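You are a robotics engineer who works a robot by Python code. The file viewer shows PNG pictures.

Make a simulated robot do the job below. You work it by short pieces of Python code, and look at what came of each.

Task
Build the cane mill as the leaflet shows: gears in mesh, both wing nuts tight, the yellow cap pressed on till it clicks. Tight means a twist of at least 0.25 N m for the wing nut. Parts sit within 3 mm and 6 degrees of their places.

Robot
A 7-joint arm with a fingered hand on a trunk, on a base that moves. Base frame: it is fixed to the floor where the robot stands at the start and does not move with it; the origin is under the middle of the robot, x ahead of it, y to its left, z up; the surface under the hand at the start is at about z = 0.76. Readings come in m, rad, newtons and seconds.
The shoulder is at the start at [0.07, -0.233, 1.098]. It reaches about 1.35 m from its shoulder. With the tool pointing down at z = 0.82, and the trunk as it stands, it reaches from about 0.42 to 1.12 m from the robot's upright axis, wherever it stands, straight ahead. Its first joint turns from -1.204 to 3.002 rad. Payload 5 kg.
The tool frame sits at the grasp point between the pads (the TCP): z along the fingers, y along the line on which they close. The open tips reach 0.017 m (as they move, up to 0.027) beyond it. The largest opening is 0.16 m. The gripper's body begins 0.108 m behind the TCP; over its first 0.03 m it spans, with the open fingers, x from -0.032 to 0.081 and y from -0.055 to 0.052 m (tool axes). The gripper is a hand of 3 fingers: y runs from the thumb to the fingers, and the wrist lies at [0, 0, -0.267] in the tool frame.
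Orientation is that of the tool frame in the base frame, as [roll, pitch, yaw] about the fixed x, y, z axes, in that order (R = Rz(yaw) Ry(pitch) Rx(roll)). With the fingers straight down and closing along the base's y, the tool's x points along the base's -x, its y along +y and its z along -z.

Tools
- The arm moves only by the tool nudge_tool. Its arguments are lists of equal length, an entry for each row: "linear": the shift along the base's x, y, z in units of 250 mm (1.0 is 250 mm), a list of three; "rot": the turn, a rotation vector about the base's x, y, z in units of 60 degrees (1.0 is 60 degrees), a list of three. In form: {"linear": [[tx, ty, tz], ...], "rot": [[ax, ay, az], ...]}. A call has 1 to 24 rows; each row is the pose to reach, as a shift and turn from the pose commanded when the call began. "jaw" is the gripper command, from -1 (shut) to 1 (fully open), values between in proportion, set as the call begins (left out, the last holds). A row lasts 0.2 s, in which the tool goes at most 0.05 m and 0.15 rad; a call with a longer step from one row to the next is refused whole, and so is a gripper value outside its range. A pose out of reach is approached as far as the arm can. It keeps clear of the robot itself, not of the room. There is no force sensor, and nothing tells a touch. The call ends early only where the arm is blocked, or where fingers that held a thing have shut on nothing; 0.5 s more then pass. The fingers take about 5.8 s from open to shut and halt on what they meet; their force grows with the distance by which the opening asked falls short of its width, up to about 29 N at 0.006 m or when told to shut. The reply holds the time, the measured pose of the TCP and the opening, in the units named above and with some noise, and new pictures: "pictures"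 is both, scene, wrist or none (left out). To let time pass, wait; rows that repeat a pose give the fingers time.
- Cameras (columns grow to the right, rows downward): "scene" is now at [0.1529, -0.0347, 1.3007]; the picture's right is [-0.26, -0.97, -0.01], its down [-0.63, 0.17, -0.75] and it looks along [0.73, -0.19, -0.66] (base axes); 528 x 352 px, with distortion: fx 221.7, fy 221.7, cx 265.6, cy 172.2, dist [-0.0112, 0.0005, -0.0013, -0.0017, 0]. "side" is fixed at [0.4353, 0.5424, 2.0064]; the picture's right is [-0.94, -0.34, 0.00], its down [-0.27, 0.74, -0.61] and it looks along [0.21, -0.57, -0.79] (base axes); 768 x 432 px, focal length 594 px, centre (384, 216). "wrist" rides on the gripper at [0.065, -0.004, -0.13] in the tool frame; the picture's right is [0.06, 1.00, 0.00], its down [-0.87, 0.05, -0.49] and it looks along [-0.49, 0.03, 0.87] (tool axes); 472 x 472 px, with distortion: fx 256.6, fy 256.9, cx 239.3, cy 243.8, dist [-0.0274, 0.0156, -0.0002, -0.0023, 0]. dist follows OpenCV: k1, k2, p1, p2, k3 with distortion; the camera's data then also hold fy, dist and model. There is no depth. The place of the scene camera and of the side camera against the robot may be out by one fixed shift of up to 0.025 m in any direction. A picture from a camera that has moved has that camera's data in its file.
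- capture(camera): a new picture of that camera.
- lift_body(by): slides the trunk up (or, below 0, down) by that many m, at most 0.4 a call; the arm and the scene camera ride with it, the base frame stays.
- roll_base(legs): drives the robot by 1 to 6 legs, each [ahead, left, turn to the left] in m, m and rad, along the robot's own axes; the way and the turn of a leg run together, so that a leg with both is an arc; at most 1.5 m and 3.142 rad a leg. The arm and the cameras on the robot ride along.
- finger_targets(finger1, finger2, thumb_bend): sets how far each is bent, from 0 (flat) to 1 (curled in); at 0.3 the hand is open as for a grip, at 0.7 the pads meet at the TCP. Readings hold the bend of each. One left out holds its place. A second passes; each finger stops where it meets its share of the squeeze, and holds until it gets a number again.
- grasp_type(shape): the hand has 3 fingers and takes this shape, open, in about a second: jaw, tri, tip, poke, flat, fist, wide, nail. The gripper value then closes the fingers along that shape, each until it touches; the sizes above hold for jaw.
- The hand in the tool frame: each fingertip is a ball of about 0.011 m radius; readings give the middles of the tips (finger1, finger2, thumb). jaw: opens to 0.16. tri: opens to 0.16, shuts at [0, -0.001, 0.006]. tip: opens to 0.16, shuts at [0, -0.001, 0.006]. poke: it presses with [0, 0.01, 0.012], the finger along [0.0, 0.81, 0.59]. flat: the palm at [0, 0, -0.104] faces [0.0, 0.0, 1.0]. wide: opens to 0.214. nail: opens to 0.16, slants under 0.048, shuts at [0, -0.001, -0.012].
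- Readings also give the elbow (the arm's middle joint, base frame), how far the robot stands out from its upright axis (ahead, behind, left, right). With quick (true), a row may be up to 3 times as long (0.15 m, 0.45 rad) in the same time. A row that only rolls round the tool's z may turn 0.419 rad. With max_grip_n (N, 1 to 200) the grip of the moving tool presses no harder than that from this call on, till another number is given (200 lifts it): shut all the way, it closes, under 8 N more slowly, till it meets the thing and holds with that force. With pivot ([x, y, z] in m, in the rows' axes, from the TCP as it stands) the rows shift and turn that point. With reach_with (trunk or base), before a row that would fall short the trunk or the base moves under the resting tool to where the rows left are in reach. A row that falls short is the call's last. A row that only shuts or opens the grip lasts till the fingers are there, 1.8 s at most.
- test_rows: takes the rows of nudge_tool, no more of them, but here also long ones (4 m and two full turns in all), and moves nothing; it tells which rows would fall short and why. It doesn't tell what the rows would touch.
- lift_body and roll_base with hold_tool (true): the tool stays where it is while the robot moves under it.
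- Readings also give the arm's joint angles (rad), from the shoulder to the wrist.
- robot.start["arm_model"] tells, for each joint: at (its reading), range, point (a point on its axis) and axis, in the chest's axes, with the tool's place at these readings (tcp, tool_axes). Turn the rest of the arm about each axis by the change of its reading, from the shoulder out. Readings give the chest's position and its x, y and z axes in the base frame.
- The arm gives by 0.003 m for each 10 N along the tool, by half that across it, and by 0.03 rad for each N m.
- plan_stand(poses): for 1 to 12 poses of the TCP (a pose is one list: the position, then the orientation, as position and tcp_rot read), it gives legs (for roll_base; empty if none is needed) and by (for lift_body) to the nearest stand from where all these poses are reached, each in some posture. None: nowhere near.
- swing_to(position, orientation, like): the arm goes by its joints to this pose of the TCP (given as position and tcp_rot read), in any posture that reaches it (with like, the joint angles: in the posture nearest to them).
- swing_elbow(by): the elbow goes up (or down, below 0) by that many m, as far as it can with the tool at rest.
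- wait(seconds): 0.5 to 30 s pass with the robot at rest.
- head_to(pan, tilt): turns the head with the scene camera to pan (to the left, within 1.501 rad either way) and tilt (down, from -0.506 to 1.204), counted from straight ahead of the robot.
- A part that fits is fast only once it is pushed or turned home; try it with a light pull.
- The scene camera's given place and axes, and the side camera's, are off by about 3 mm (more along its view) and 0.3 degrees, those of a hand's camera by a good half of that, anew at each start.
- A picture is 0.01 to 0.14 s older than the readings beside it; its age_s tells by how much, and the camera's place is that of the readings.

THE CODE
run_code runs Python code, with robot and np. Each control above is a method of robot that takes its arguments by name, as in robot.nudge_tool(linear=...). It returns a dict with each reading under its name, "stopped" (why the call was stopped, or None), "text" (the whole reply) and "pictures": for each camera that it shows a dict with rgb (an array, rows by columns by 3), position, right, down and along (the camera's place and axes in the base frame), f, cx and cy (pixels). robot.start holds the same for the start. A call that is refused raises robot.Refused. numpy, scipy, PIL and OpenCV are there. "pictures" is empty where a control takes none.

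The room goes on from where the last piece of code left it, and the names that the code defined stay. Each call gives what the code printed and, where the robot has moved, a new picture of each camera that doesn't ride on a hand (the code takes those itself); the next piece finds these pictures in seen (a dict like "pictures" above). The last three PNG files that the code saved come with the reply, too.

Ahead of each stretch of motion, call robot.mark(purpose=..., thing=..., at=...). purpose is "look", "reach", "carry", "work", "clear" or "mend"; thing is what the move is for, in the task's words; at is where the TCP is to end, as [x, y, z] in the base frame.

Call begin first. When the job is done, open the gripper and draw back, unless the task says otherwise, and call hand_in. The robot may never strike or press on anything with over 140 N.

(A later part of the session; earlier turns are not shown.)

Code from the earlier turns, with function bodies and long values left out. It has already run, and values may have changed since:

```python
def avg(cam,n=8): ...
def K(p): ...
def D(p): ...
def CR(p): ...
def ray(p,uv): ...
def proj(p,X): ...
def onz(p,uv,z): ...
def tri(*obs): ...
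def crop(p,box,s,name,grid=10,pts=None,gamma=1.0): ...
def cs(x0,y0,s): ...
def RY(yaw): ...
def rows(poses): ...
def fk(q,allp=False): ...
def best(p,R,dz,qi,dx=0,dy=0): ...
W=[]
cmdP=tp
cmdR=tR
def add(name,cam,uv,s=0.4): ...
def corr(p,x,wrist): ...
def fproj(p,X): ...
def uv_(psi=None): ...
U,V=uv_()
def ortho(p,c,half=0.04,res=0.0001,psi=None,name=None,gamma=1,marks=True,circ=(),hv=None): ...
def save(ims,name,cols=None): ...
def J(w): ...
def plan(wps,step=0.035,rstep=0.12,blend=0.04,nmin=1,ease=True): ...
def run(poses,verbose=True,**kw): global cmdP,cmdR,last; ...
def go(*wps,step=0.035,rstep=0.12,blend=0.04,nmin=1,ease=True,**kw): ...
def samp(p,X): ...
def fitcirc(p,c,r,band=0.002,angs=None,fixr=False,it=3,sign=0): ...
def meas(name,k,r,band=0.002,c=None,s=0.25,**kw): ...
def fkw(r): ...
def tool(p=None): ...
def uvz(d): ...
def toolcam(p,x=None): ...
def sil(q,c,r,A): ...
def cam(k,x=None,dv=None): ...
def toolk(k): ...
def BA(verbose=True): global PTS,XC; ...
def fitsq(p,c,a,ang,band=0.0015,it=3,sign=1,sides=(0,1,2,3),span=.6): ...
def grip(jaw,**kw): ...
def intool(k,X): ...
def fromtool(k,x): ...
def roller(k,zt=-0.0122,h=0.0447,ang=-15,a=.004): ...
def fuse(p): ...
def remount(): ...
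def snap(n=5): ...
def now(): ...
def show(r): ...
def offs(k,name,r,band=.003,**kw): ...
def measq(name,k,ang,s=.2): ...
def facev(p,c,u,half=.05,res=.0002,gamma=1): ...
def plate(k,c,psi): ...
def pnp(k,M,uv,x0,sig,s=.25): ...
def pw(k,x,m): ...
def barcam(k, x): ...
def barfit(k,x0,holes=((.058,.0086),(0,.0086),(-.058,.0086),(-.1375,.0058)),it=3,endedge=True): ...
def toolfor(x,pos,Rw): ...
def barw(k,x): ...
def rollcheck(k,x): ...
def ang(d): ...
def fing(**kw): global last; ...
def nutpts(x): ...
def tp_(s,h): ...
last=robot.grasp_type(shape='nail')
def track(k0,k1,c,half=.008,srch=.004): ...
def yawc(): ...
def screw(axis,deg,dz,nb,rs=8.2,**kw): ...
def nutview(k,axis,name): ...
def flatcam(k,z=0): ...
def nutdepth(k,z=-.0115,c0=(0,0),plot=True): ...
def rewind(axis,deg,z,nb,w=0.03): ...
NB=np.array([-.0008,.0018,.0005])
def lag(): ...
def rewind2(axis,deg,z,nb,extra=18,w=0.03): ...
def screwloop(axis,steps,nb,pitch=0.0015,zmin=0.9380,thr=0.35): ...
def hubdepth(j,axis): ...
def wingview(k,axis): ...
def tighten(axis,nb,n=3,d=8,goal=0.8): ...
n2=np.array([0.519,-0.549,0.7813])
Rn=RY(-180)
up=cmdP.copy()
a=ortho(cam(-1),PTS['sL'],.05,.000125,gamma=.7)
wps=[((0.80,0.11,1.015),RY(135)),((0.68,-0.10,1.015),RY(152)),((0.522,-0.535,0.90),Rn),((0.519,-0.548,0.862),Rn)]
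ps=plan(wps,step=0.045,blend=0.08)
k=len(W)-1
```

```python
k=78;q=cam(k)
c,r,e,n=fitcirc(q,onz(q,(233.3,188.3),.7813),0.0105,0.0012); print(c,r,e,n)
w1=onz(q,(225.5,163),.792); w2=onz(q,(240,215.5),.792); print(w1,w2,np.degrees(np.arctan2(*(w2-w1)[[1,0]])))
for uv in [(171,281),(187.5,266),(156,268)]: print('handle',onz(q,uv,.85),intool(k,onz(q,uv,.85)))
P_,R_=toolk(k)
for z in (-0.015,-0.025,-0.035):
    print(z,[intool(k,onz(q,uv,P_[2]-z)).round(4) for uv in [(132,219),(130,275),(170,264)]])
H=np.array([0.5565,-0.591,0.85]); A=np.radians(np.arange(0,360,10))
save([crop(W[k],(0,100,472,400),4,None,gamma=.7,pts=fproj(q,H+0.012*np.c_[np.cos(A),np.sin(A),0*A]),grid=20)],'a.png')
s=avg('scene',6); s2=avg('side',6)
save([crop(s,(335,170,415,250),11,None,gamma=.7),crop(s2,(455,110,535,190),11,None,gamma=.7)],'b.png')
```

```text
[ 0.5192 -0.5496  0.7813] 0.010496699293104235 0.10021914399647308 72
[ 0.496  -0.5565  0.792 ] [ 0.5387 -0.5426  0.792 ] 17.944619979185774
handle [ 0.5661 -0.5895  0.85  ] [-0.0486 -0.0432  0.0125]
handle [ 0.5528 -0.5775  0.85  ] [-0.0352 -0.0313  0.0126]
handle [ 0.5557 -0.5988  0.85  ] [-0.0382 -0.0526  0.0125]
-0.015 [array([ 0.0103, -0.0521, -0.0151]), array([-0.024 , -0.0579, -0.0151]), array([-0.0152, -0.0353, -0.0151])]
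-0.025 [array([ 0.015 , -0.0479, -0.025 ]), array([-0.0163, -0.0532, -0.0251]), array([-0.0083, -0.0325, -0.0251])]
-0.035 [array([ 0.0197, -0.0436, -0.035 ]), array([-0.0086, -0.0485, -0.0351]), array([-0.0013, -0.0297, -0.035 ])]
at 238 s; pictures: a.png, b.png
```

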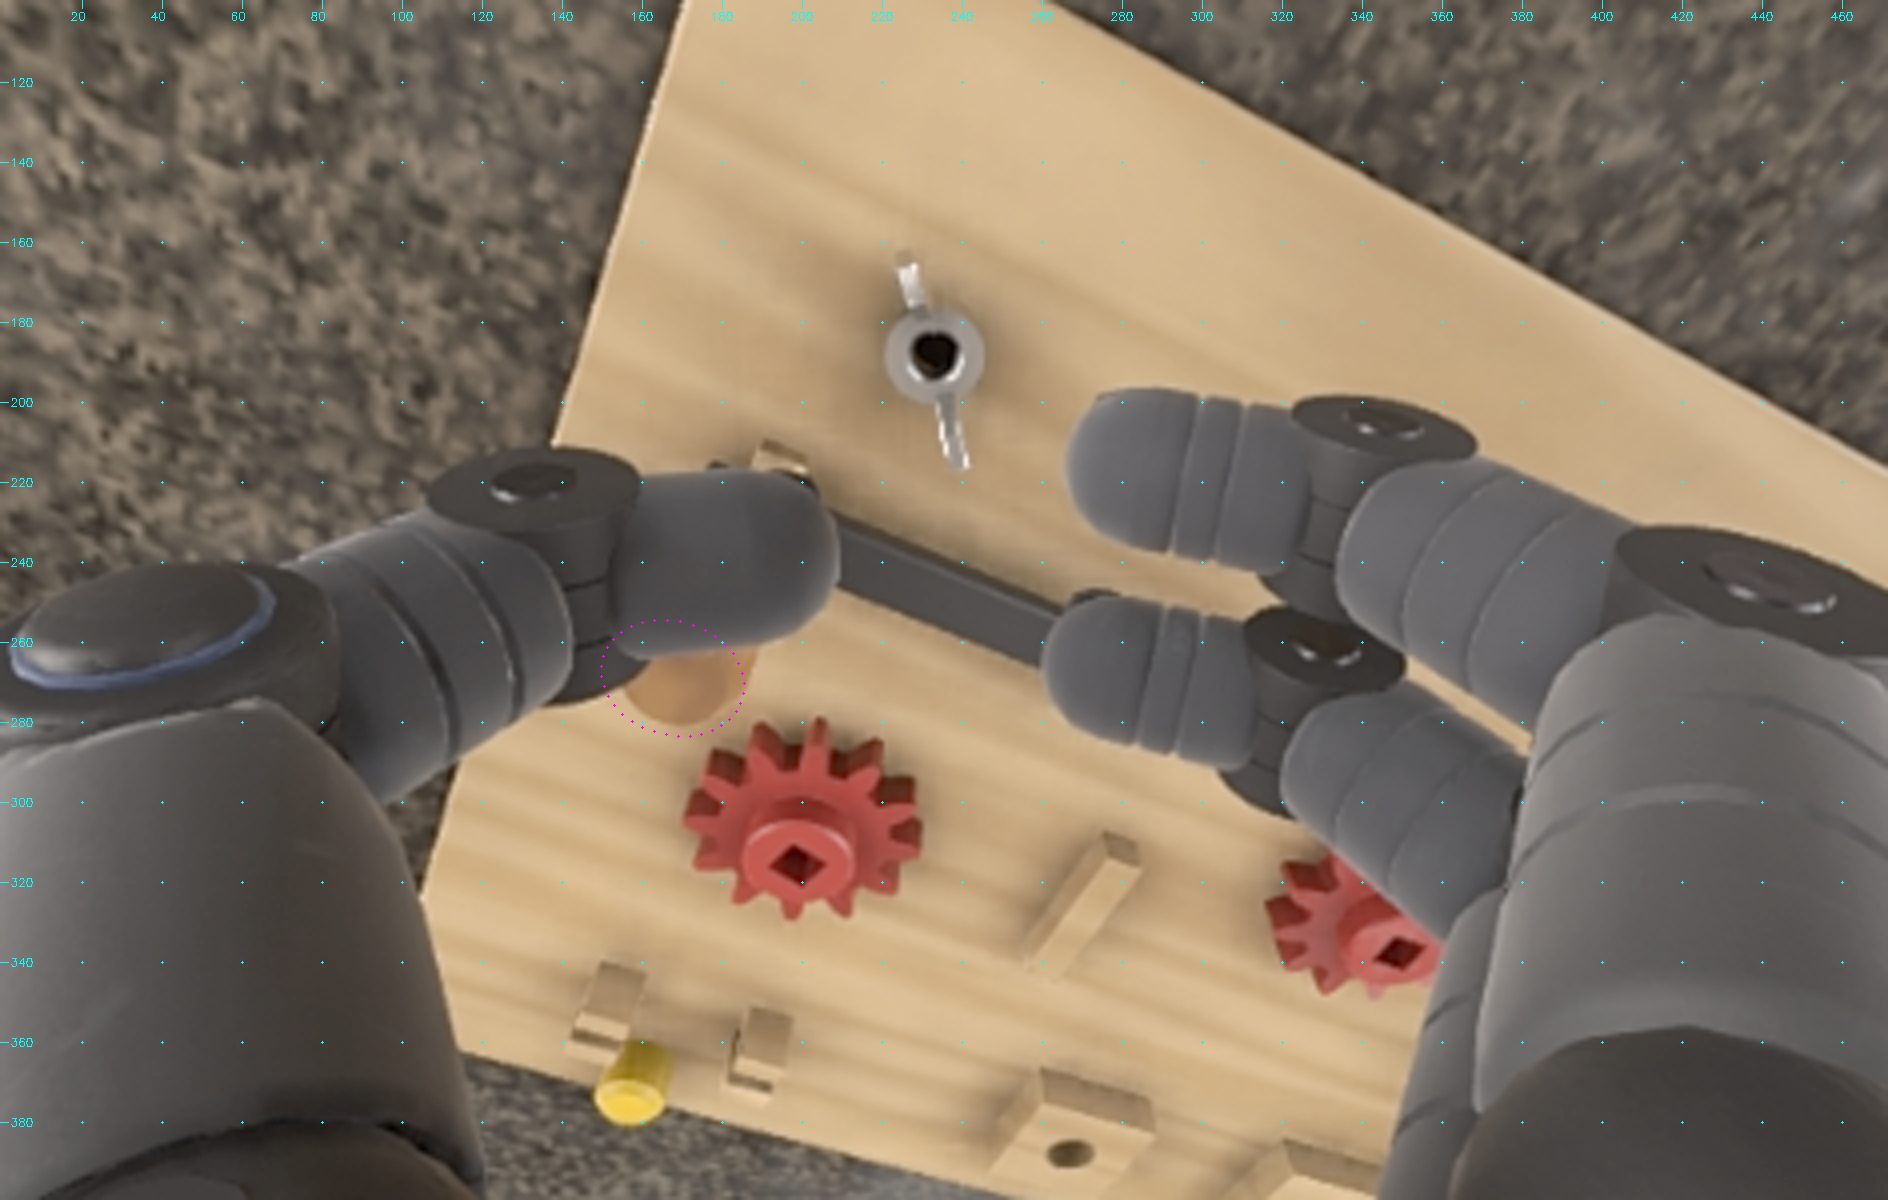

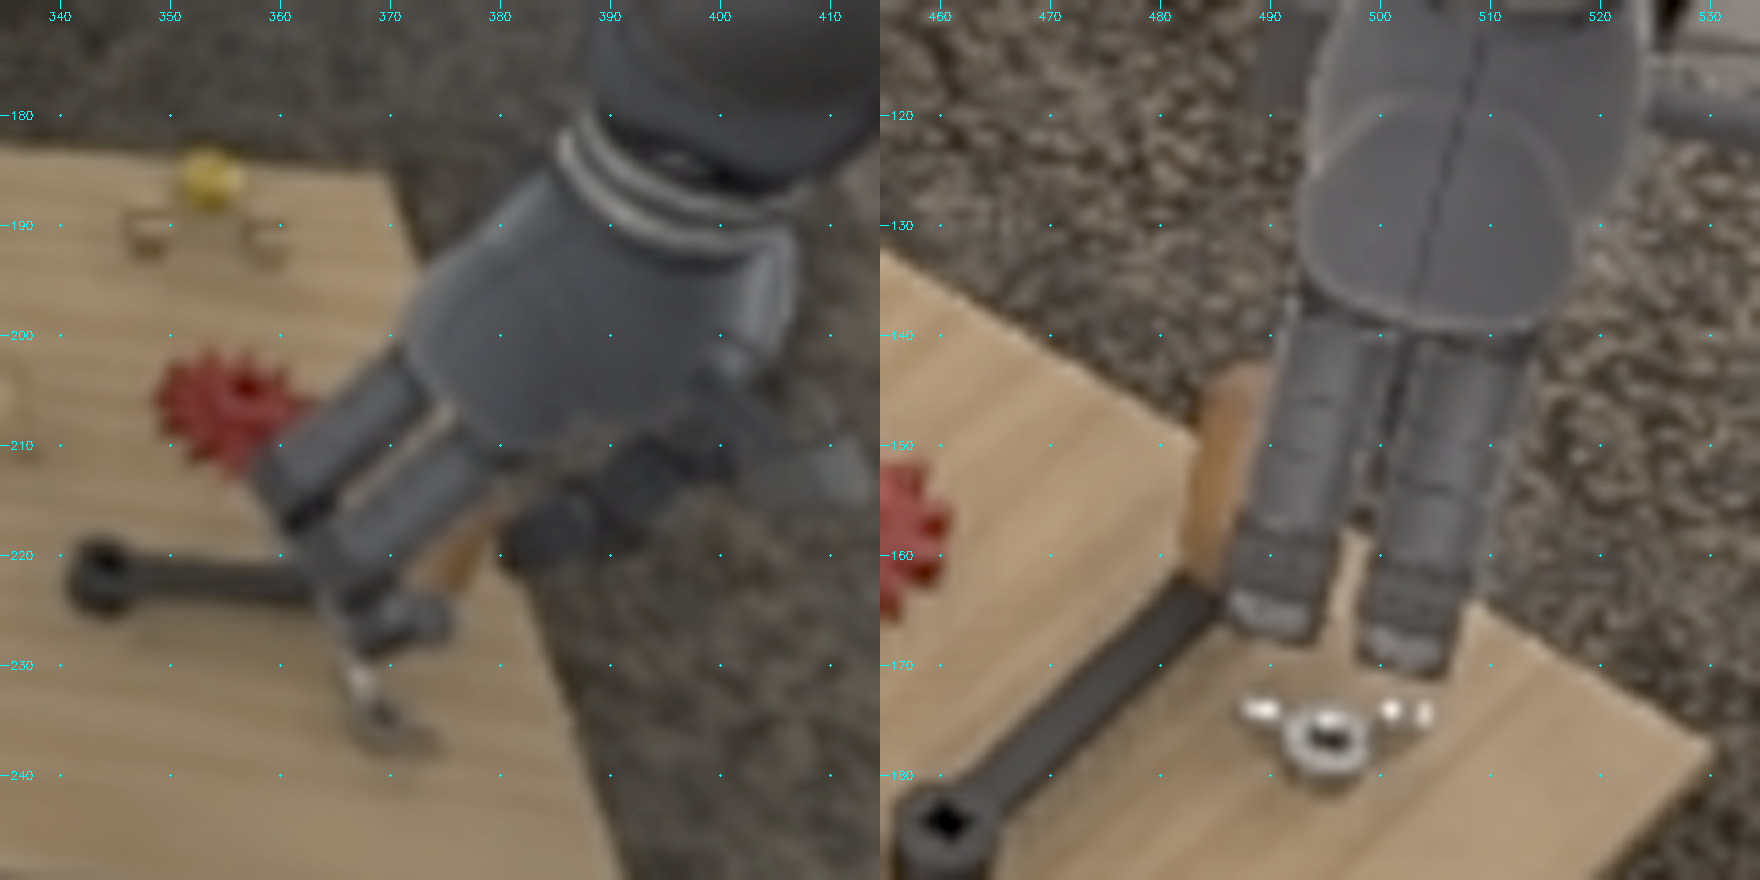

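```python
n2=np.array([0.5192,-0.5496,0.7813]); Rn=RY(-174)
pg=n2-Rn.apply([0,0.0028,0]); pg[2]=0.7735
a=pg.copy(); a[2]=0.848
go((a,Rn),(pg,None),step=0.022,blend=0.006)
snap(5); k=len(W)-1; q=cam(k)
c,r,e,n=fitcirc(q,n2,0.0105,0.002); print(c,r,e,n,intool(k,c))
save([crop(W[k],(140,160,320,320),6,None,gamma=.8,pts=fproj(q,[n2,c]))],'a.png')
```

```text
t 239.2 tool [ 0.5209 -0.5524  0.7728] err uvz mm [-0.4  1.3 -0.7] yaw -174.13 rot err uvz [-0.13  0.06 -0.13] w 0.0262 stop None
   q [1.649, 1.36, -2.161, 2.016, -1.096, -0.202, 0.499] tips [[0.0151, 0.0233, -0.0114], [-0.0143, 0.0254, -0.012], [-0.0005, -0.0261, -0.0128]]
W 79
[ 0.5196 -0.5497  0.7813] 0.010557264316172115 0.06691215993903828 67 [ 0.001   0.0028 -0.0085]
at 239 s; pictures: scene, side, a.png
```

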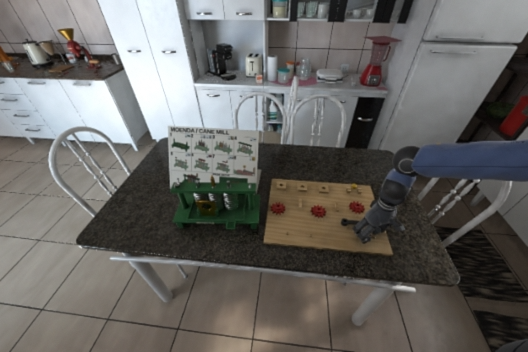

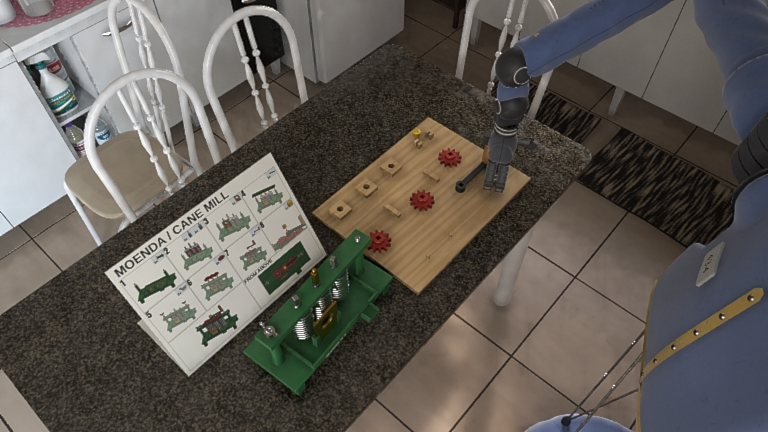

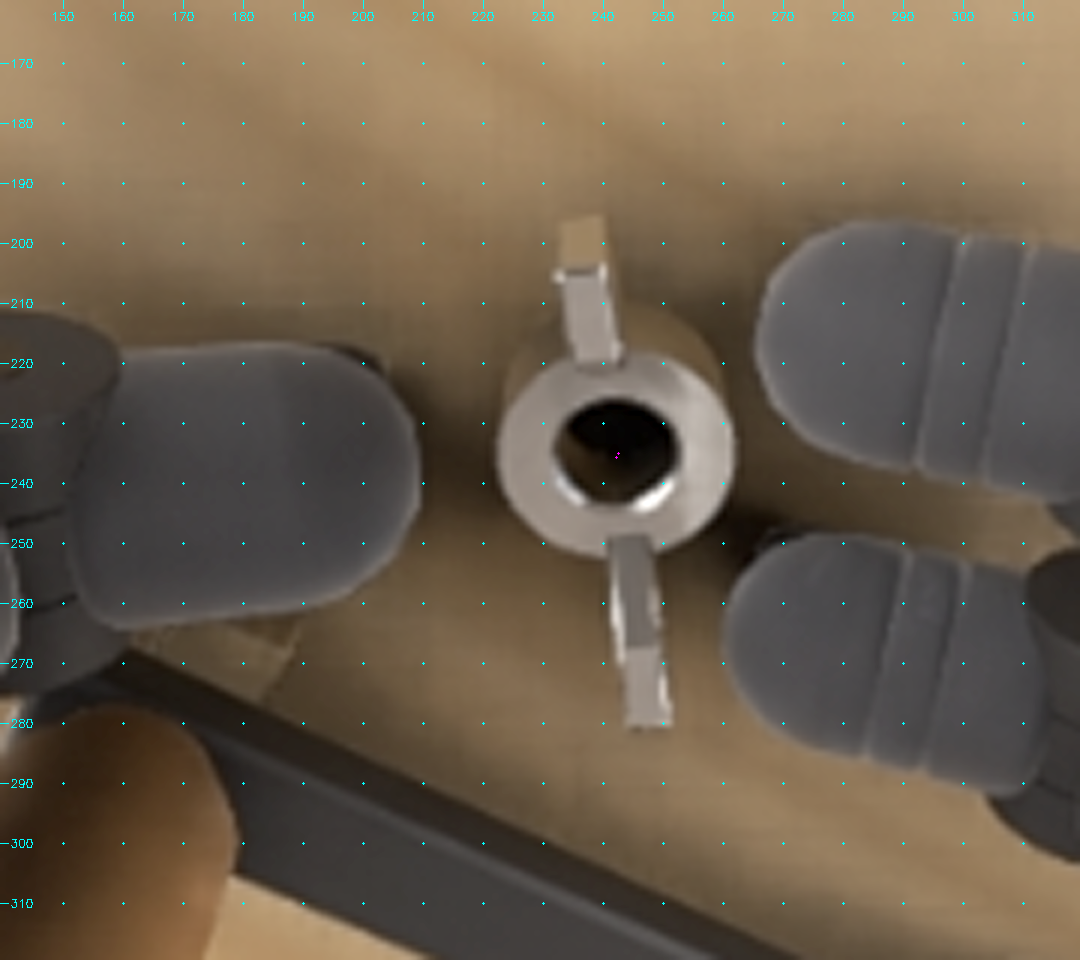

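```python
p=cmdP.copy(); p[2]=0.7699; p[0]-=0.0002
go((p,None),step=0.004)
grip(-1,max_grip_n=6)
snap(5); k=len(W)-1; q=cam(k)
save([crop(W[k],(170,180,310,300),7,None,gamma=.8,pts=fproj(q,[n2])),crop(W[55],(170,180,310,300),7,None,gamma=.8)],'a.png'); print(W[55]['r']['fingertips'],W[56]['r']['fingertips'])
```

```text
t 240.0 tool [ 0.5207 -0.5515  0.7707] err uvz mm [-1.2  1.1  0.8] yaw -174.08 rot err uvz [-0.06  0.1  -0.08] w 0.0263 stop None
   q [1.644, 1.36, -2.162, 2.014, -1.089, -0.206, 0.497] tips [[0.0151, 0.0233, -0.0114], [-0.0143, 0.0254, -0.012], [-0.0005, -0.0261, -0.0128]]
t 242.5 tool [ 0.5194 -0.5523  0.7704] err uvz mm [-0.1  0.1  0.5] yaw -174.10 rot err uvz [-0.03  0.17 -0.1 ] w 0.0092 stop None
   q [1.644, 1.361, -2.162, 2.014, -1.087, -0.206, 0.496] tips [[0.0147, 0.0097, -0.0131], [-0.0152, 0.0151, -0.0118], [0.0, -0.0181, -0.0143]]
W 80
[[0.0153, 0.0149, -0.0123], [-0.0146, 0.0145, -0.0121], [0.0009, -0.0195, -0.0138]] [[0.015, 0.0137, -0.0116], [-0.0155, 0.0141, -0.0123], [-0.0001, -0.0188, -0.0129]]
at 243 s; pictures: scene, side, a.png
```

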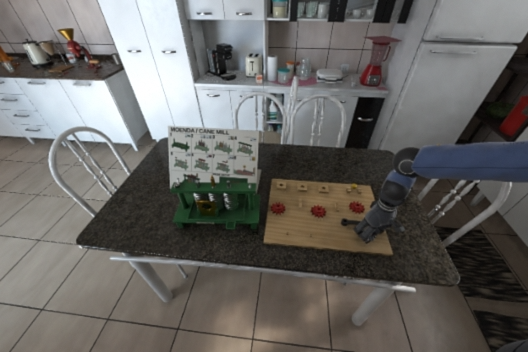

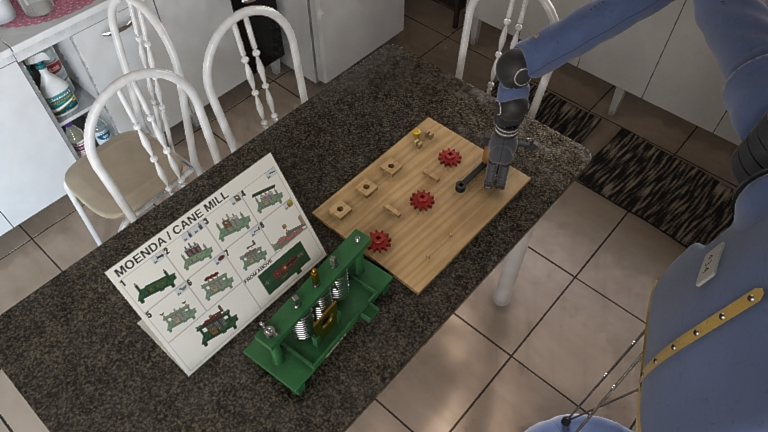

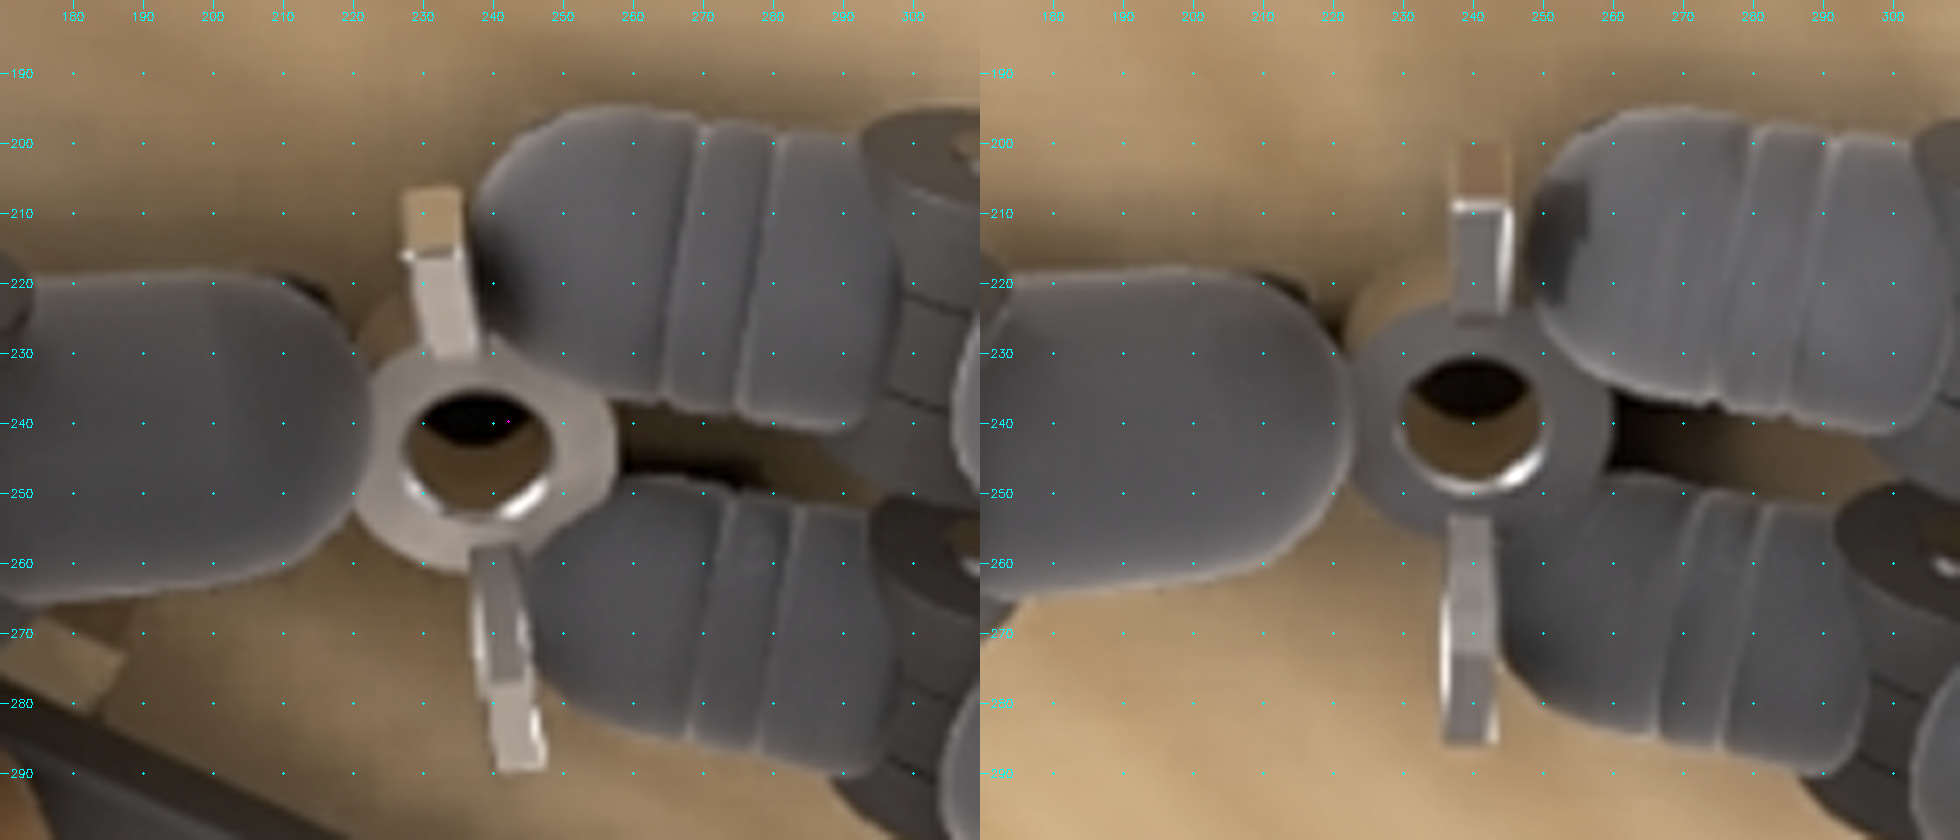

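```python
robot.mark(purpose='carry',thing='second wing nut',at=[0.7485,-0.1298,0.9405])
p=cmdP.copy()
run([(p+[0,0,d],cmdR) for d in (.006,.014,.022,.034,.052,.072,.088,.095)])
snap(6); k=len(W)-1
def nutfit(k,uv0):
    fc=flatcam(k,-0.011)
    c,r,e,n=fitcirc(fc,onz(fc,uv0,0),0.0053,0.0008,sign=1); return c,r,e,n
save([crop(W[j],(190,185,290,300),6.5,None,gamma=.8) for j in (80,k,56)],'a.png')
```

```text
t 244.6 tool [ 0.5189 -0.5526  0.864 ] err uvz mm [ 0.3 -0.3 -0.9] yaw -174.09 rot err uvz [-0.09  0.09 -0.09] w 0.008 stop None
   q [1.758, 1.426, -2.066, 2.098, -1.288, -0.134, 0.545] tips [[0.0151, 0.0085, -0.0124], [-0.0152, 0.0151, -0.0118], [0.0, -0.0181, -0.0143]]
W 81
at 245 s; pictures: scene, side, a.png
```

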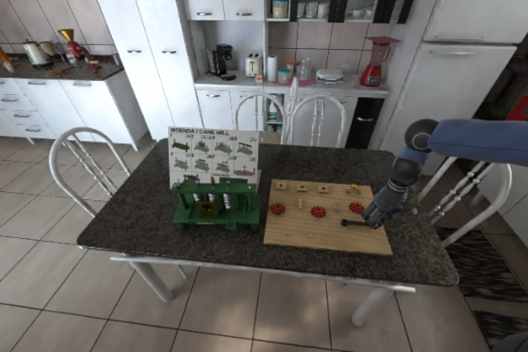

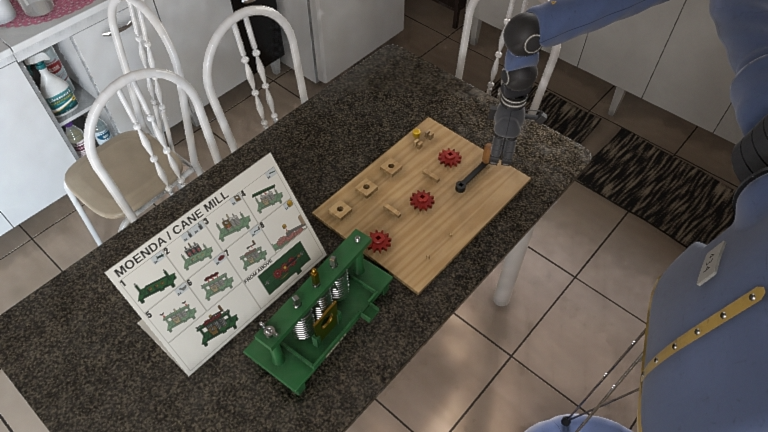

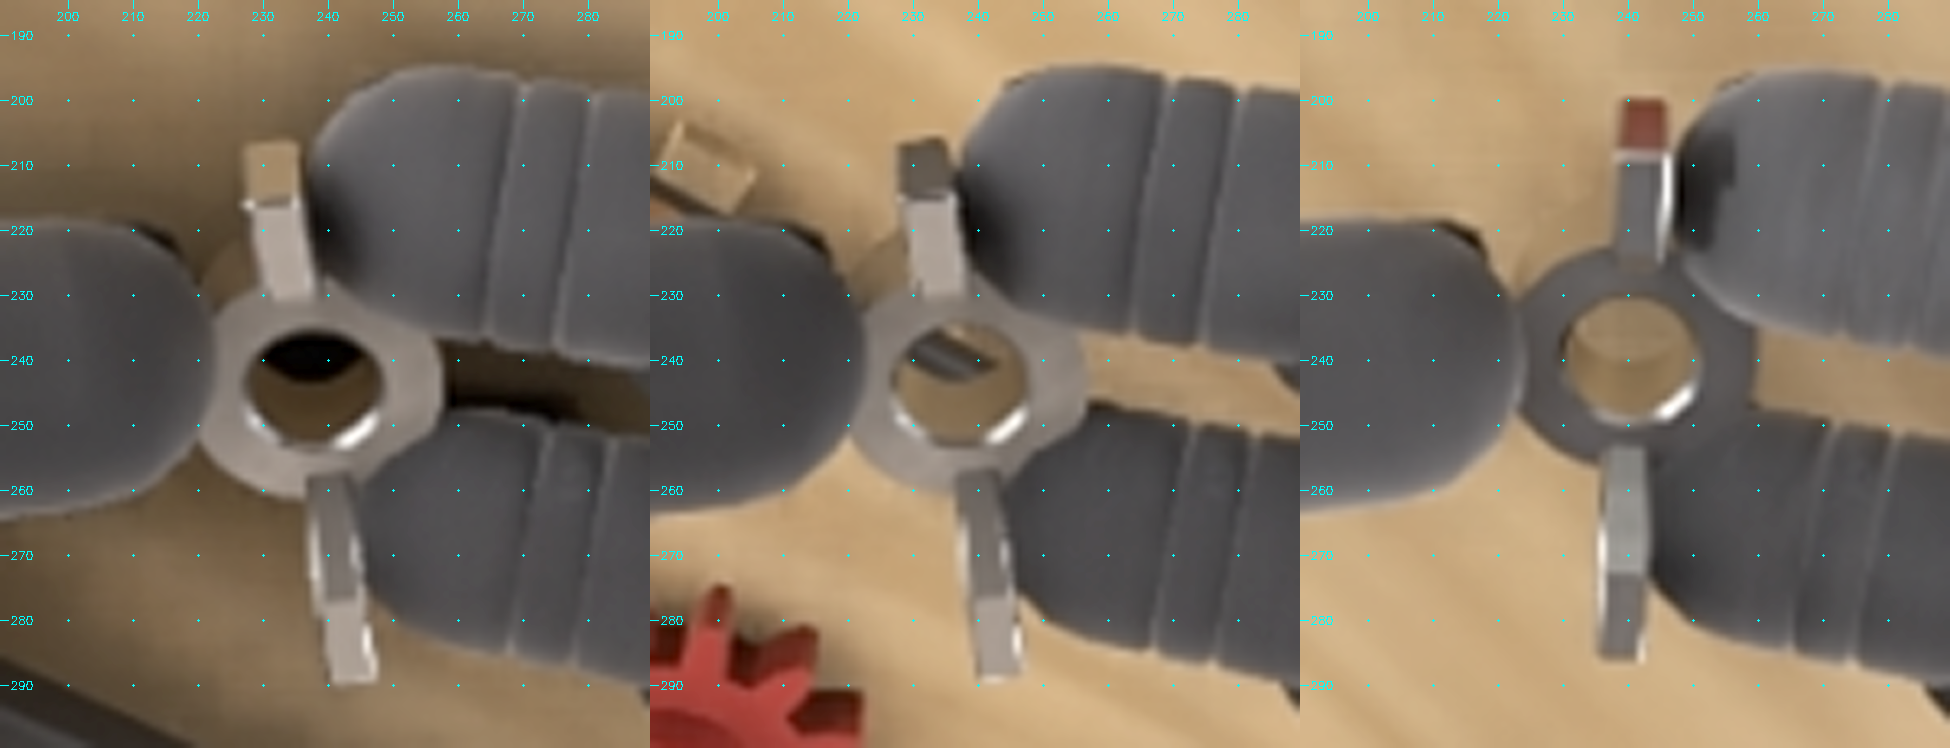

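```python
def nutintool(k,uv0):
    c,r,e,n=nutfit(k,uv0); return np.array([c@U,-c@V,0.0]),r,e,n
print(nutintool(81,(237.6,244)),nutintool(56,(240.3,240)))
NB2=nutintool(81,(237.6,244))[0]
def swingrows(wps,dyaw,n=24,**kw):
    ps=plan([(w,None) for w in wps],nmin=n,**kw); assert len(ps)==n,len(ps)
    y0=yawc(); v=np.ones(n); v[0]=v[-1]=.6; f=np.cumsum(v)/v.sum()
    return [(p,RY(y0+dyaw*a)) for (p,_),a in zip(ps,f)]
ps=swingrows([(0.55,-0.49,0.93),(0.70,-0.22,0.985),(0.735,-0.145,0.970)],195,blend=0.08)
print(robot.test_rows(**rows(ps[:20]))['text'].split('\n')[0])
run(ps)
snap(6); k=len(W)-1; print(nutintool(k,(237.6,244)), last["joints allow a turn about the tool's z of"])
save([crop(W[k],(170,150,310,300),7,None,gamma=.8,pts=fproj(cam(k),[PTS['sR']]))],'a.png')
```

```text
(array([-0.0022,  0.0004,  0.    ]), np.float64(0.0055351831397839986), np.float64(0.12048791188876226), 63) (array([-0.0004,  0.002 ,  0.    ]), np.float64(0.004833285650402714), np.float64(0.13026082521909715), 60)
every row is in reach
t 249.9 tool [ 0.7366 -0.1458  0.9701] err uvz mm [0.3 1.8 0.1] yaw 20.95 rot err uvz [ 0.27  0.19 -0.05] w 0.0079 stop None
   q [1.894, 0.548, -2.072, 1.881, -1.176, 0.155, -2.211] tips [[0.0151, 0.0085, -0.0124], [-0.0152, 0.0151, -0.0118], [0.0008, -0.0185, -0.0129]]
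W 82
(array([-0.0029,  0.0004,  0.    ]), np.float64(0.004719485165957645), np.float64(0.13193505912307288), 62) [5.236, -0.873]
at 250 s; pictures: scene, side, a.png
```

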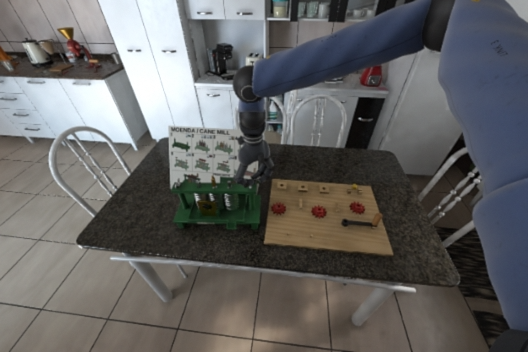

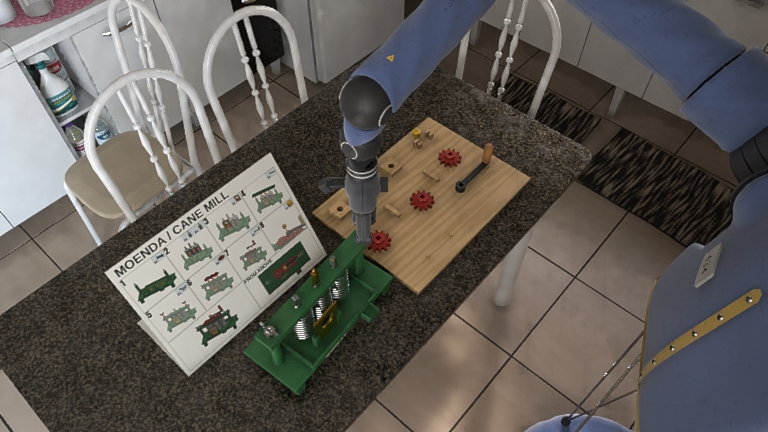

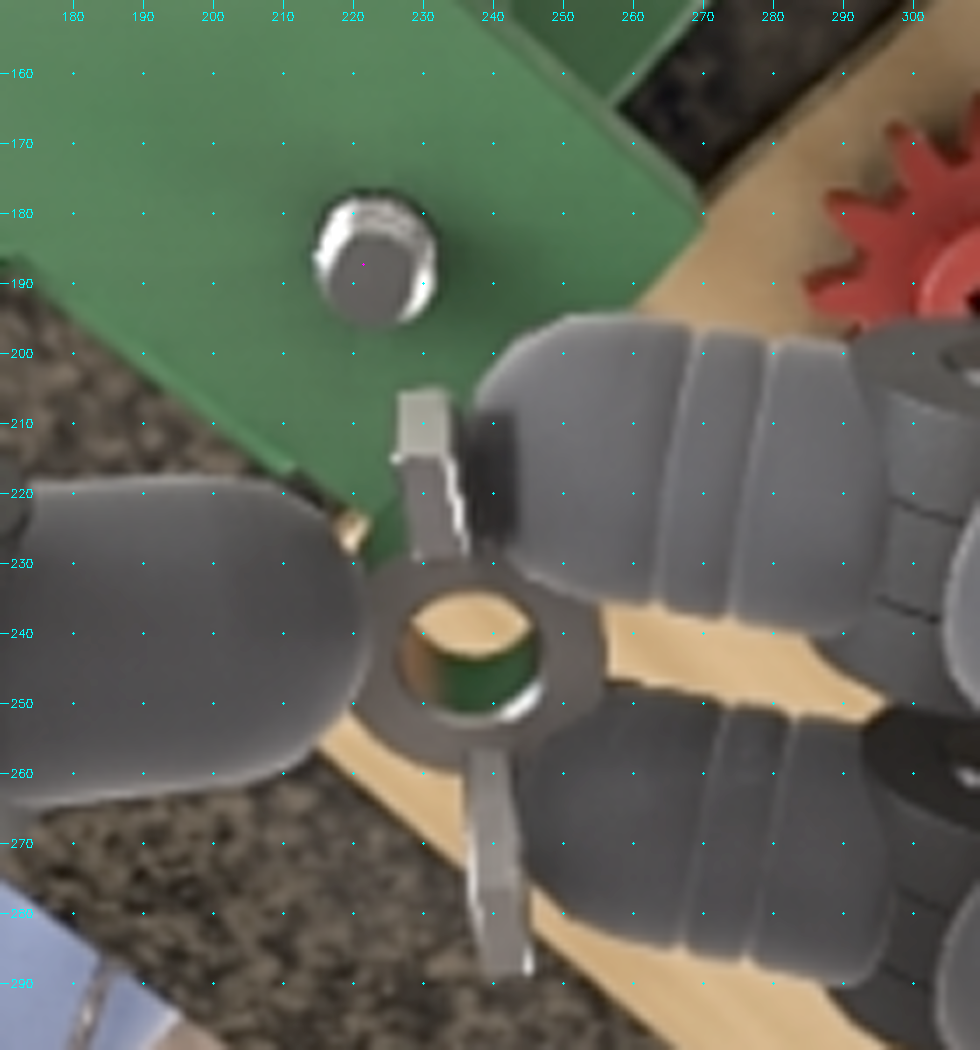

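```python
k=82;q=cam(k)
c,r,e,n=fitcirc(q,onz(q,(222.4,189.3),.9458),0.004,0.0007); print('stud',c,r,e,n,uvz(c-PTS['sR'])*1e3)
sR=c.copy()
for j,uv in ((82,(236.2,243.2)),(57,(240.3,240))):
    fc=flatcam(j,-0.011); c1,r,e,n=fitcirc(fc,onz(fc,uv,0),0.0105,0.001,angs=list(range(-100,-70,3))+list(range(130,165,3))+list(range(25,55,3))+list(range(-25,-10,3))); print(j,'top outer',c1@U,-c1@V,r,e,n)
    fc=flatcam(j,0); c2,r,e,n=fitcirc(fc,c1,0.0052,0.0012,angs=range(135,226,3),fixr=True); print(j,'bottom bore',c2@U,-c2@V,r,e,n)
A=np.radians(np.arange(0,360,10)); ring=np.c_[np.cos(A),np.sin(A),0*A]
j=82; fc=flatcam(j,-0.011); c1=onz(fc,(236.2,243.2),0); print(c1@U,-c1@V)
save([crop(W[j],(208,215,264,271),16,None,gamma=.7,pts=np.r_[fproj(fc,c1+ring*.0105),fproj(fc,c1+ring*.0053),fproj(fc,c1+ring*.0053-[0,0,.011])])],'a.png')
for j in (58,59,60): print(j,intool(j,PTS['sL']),W[j]['cmd'][0])
```

```text
stud [ 0.7474 -0.1308  0.9458] 0.004379708519866051 0.1156322664890414 60 [ 1.334  -0.7564 -0.0409]
82 top outer -0.002711940900105428 0.0001316380963948689 0.010466316679985556 0.0649351563341248 34
82 bottom bore -0.0032137230999768076 0.00031803456682749263 0.0052 0.035933874320128595 31
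57 top outer -0.0004361370354660388 0.0017052451698057007 0.010493108094314045 0.06982528003341044 35
57 bottom bore -0.0011095599579765598 0.0019106348950918407 0.0052 0.12535661180537727 31
-0.002354584949523205 -0.00025465765712809514
58 [-0.0004  0.0022  0.0029] [0.8241 0.1356 0.949 ]
59 [-0.0006  0.0027 -0.0014] [0.8241 0.1356 0.944 ]
60 [ 0.0006  0.0026 -0.0048] [0.8242 0.1352 0.94  ]
at 250 s; pictures: a.png
```

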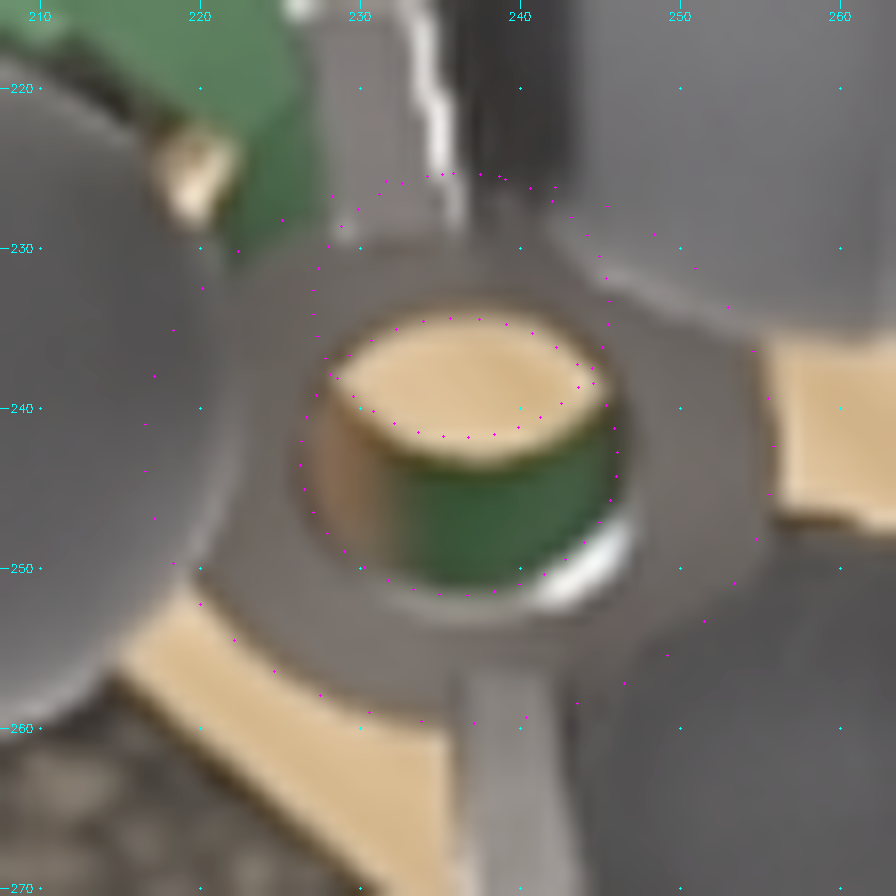

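```python
NB2=np.array([-0.0027,0.0002,0.0005]); sR=np.array([0.748,-0.1302,0.9458])
R1=RY(60); p1=sR-R1.apply(NB2); p1[2]=0.9495; mid=p1.copy(); mid[2]=0.958
go((mid,R1),(p1,None),step=0.008,rstep=0.145,blend=0.004)
snap(6); k=len(W)-1
print(intool(k,sR)-NB2)
save([crop(W[k],(208,210,264,266),16,None,gamma=.7,pts=fproj(cam(k),sR+ring*.004)),crop(W[58],(212,206,268,262),16,None,gamma=.7,pts=fproj(cam(58),PTS['sL']+ring*.004))],'a.png')
```

```text
t 251.8 tool [ 0.7511 -0.1298  0.9494] err uvz mm [ 1.4  2.5 -0.1] yaw 60.02 rot err uvz [0.12 0.14 0.02] w 0.0072 stop None
   q [1.902, 0.487, -2.143, 1.833, -1.1, 0.171, -2.885] tips [[0.0151, 0.0085, -0.0124], [-0.0152, 0.0151, -0.0118], [0.0008, -0.0185, -0.0129]]
W 83
[ 0.0007 -0.0027  0.0031]
at 252 s; pictures: scene, side, a.png
```

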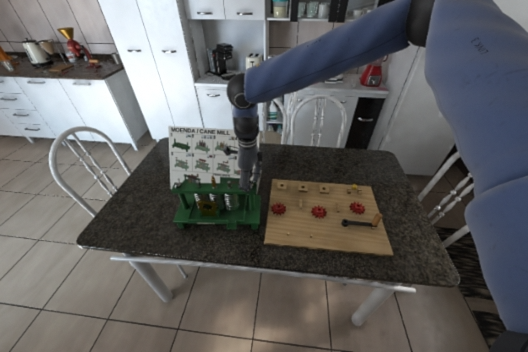

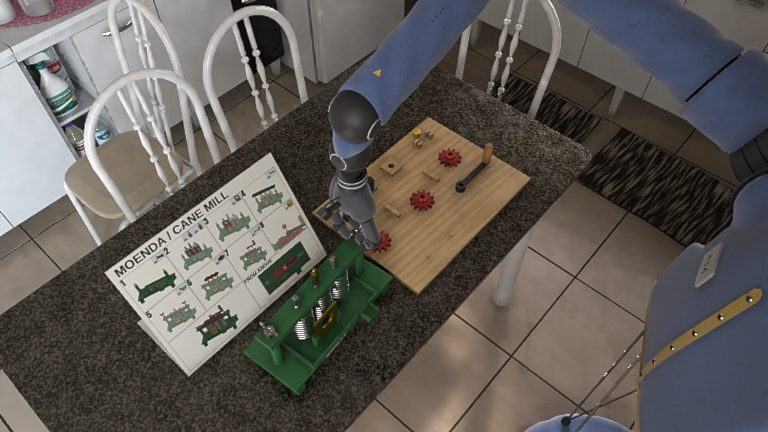

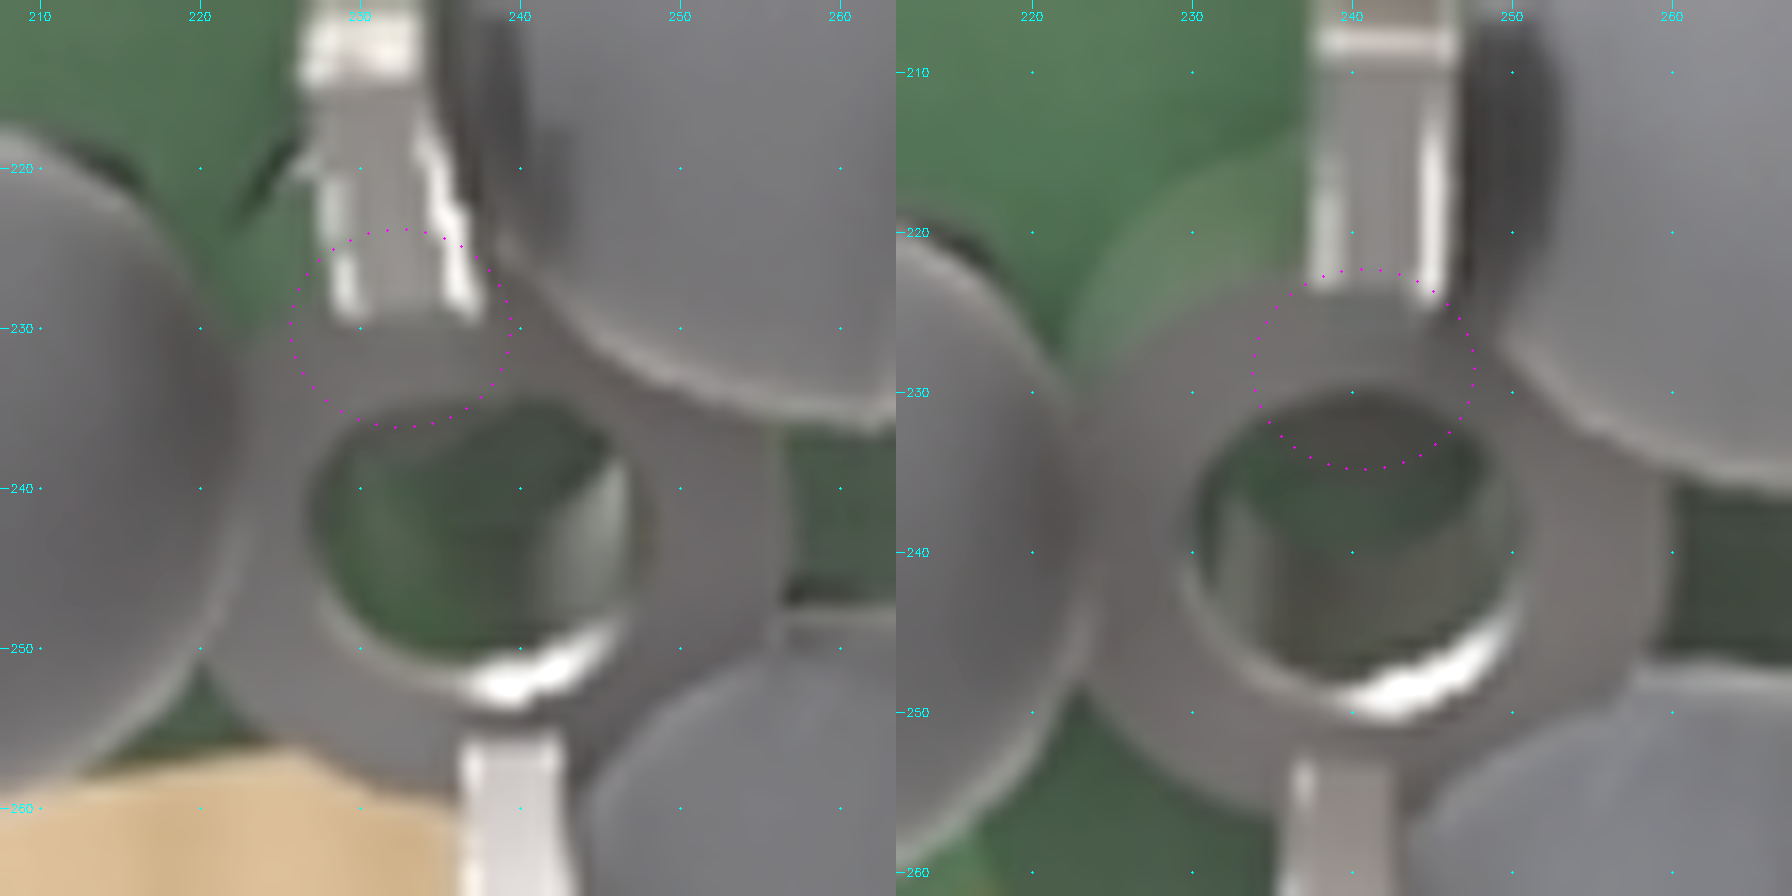

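```python
p=cmdP.copy(); p[2]=0.948
go((p,None),step=0.002,nmin=2)
snap(6); k=len(W)-1
print(intool(k,sR)-NB2)
save([crop(W[k],(208,210,264,266),16,None,gamma=.7,pts=fproj(cam(k),sR+ring*.004))],'a.png')
```

```text
t 252.3 tool [ 0.7513 -0.1285  0.9475] err uvz mm [ 0.1  2.3 -0.5] yaw 60.01 rot err uvz [0.19 0.17 0.01] w 0.0072 stop None
   q [1.901, 0.487, -2.143, 1.834, -1.1, 0.168, -2.882] tips [[0.0151, 0.0085, -0.0124], [-0.0152, 0.0151, -0.0118], [0.0008, -0.0185, -0.0129]]
W 84
[-0.0005 -0.0023  0.0012]
at 252 s; pictures: scene, side, a.png
```

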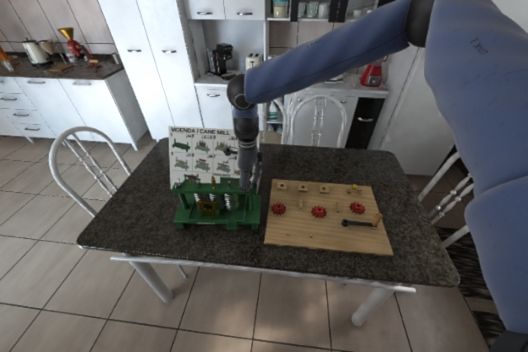

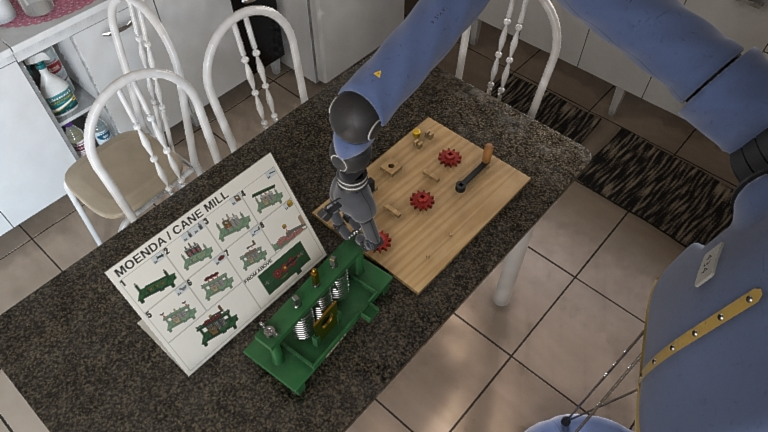

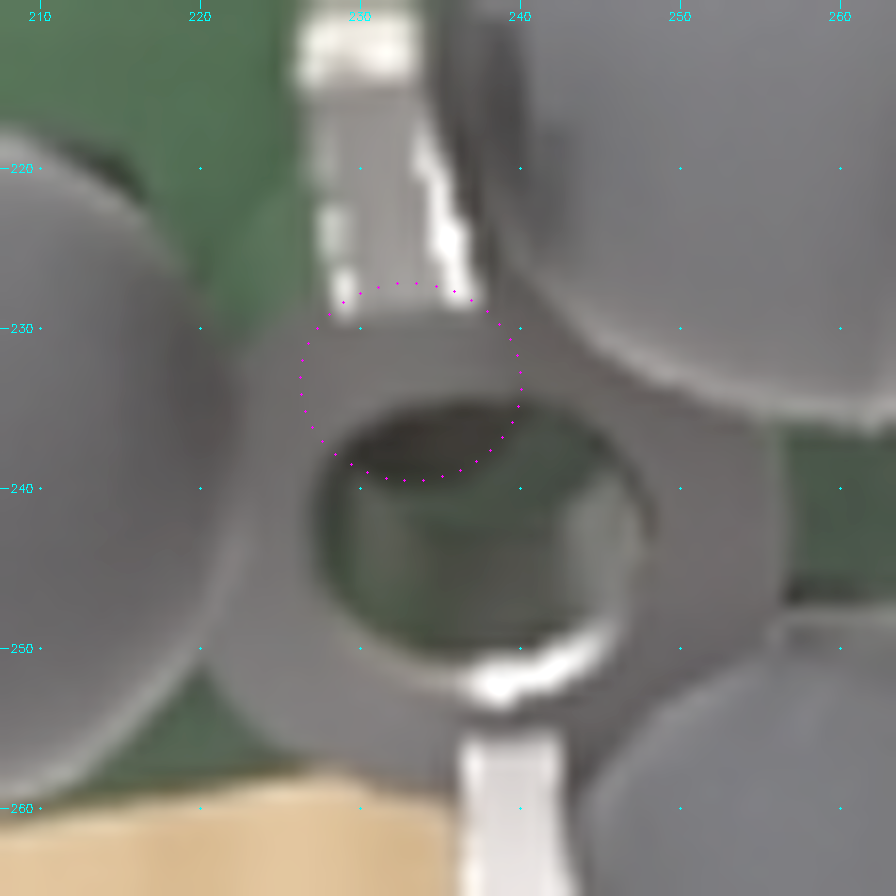

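```python
p=cmdP+cmdR.apply([-0.0002,-0.0018,0])
go((p,None),step=0.002,nmin=2)
snap(6); k=len(W)-1
print(intool(k,sR)-NB2)
save([crop(W[k],(208,210,264,266),16,None,gamma=.7,pts=fproj(cam(k),sR+ring*.004))],'a.png')
```

```text
t 253.0 tool [ 0.7496 -0.1279  0.9471] err uvz mm [ 0.2  2.2 -0.9] yaw 60.00 rot err uvz [ 0.22  0.18 -0.  ] w 0.0072 stop None
   q [1.901, 0.487, -2.142, 1.84, -1.1, 0.166, -2.878] tips [[0.0151, 0.0085, -0.0124], [-0.0152, 0.0151, -0.0118], [0.0008, -0.0185, -0.0129]]
W 85
[-0.0001 -0.0004  0.0008]
at 253 s; pictures: scene, side, a.png
```

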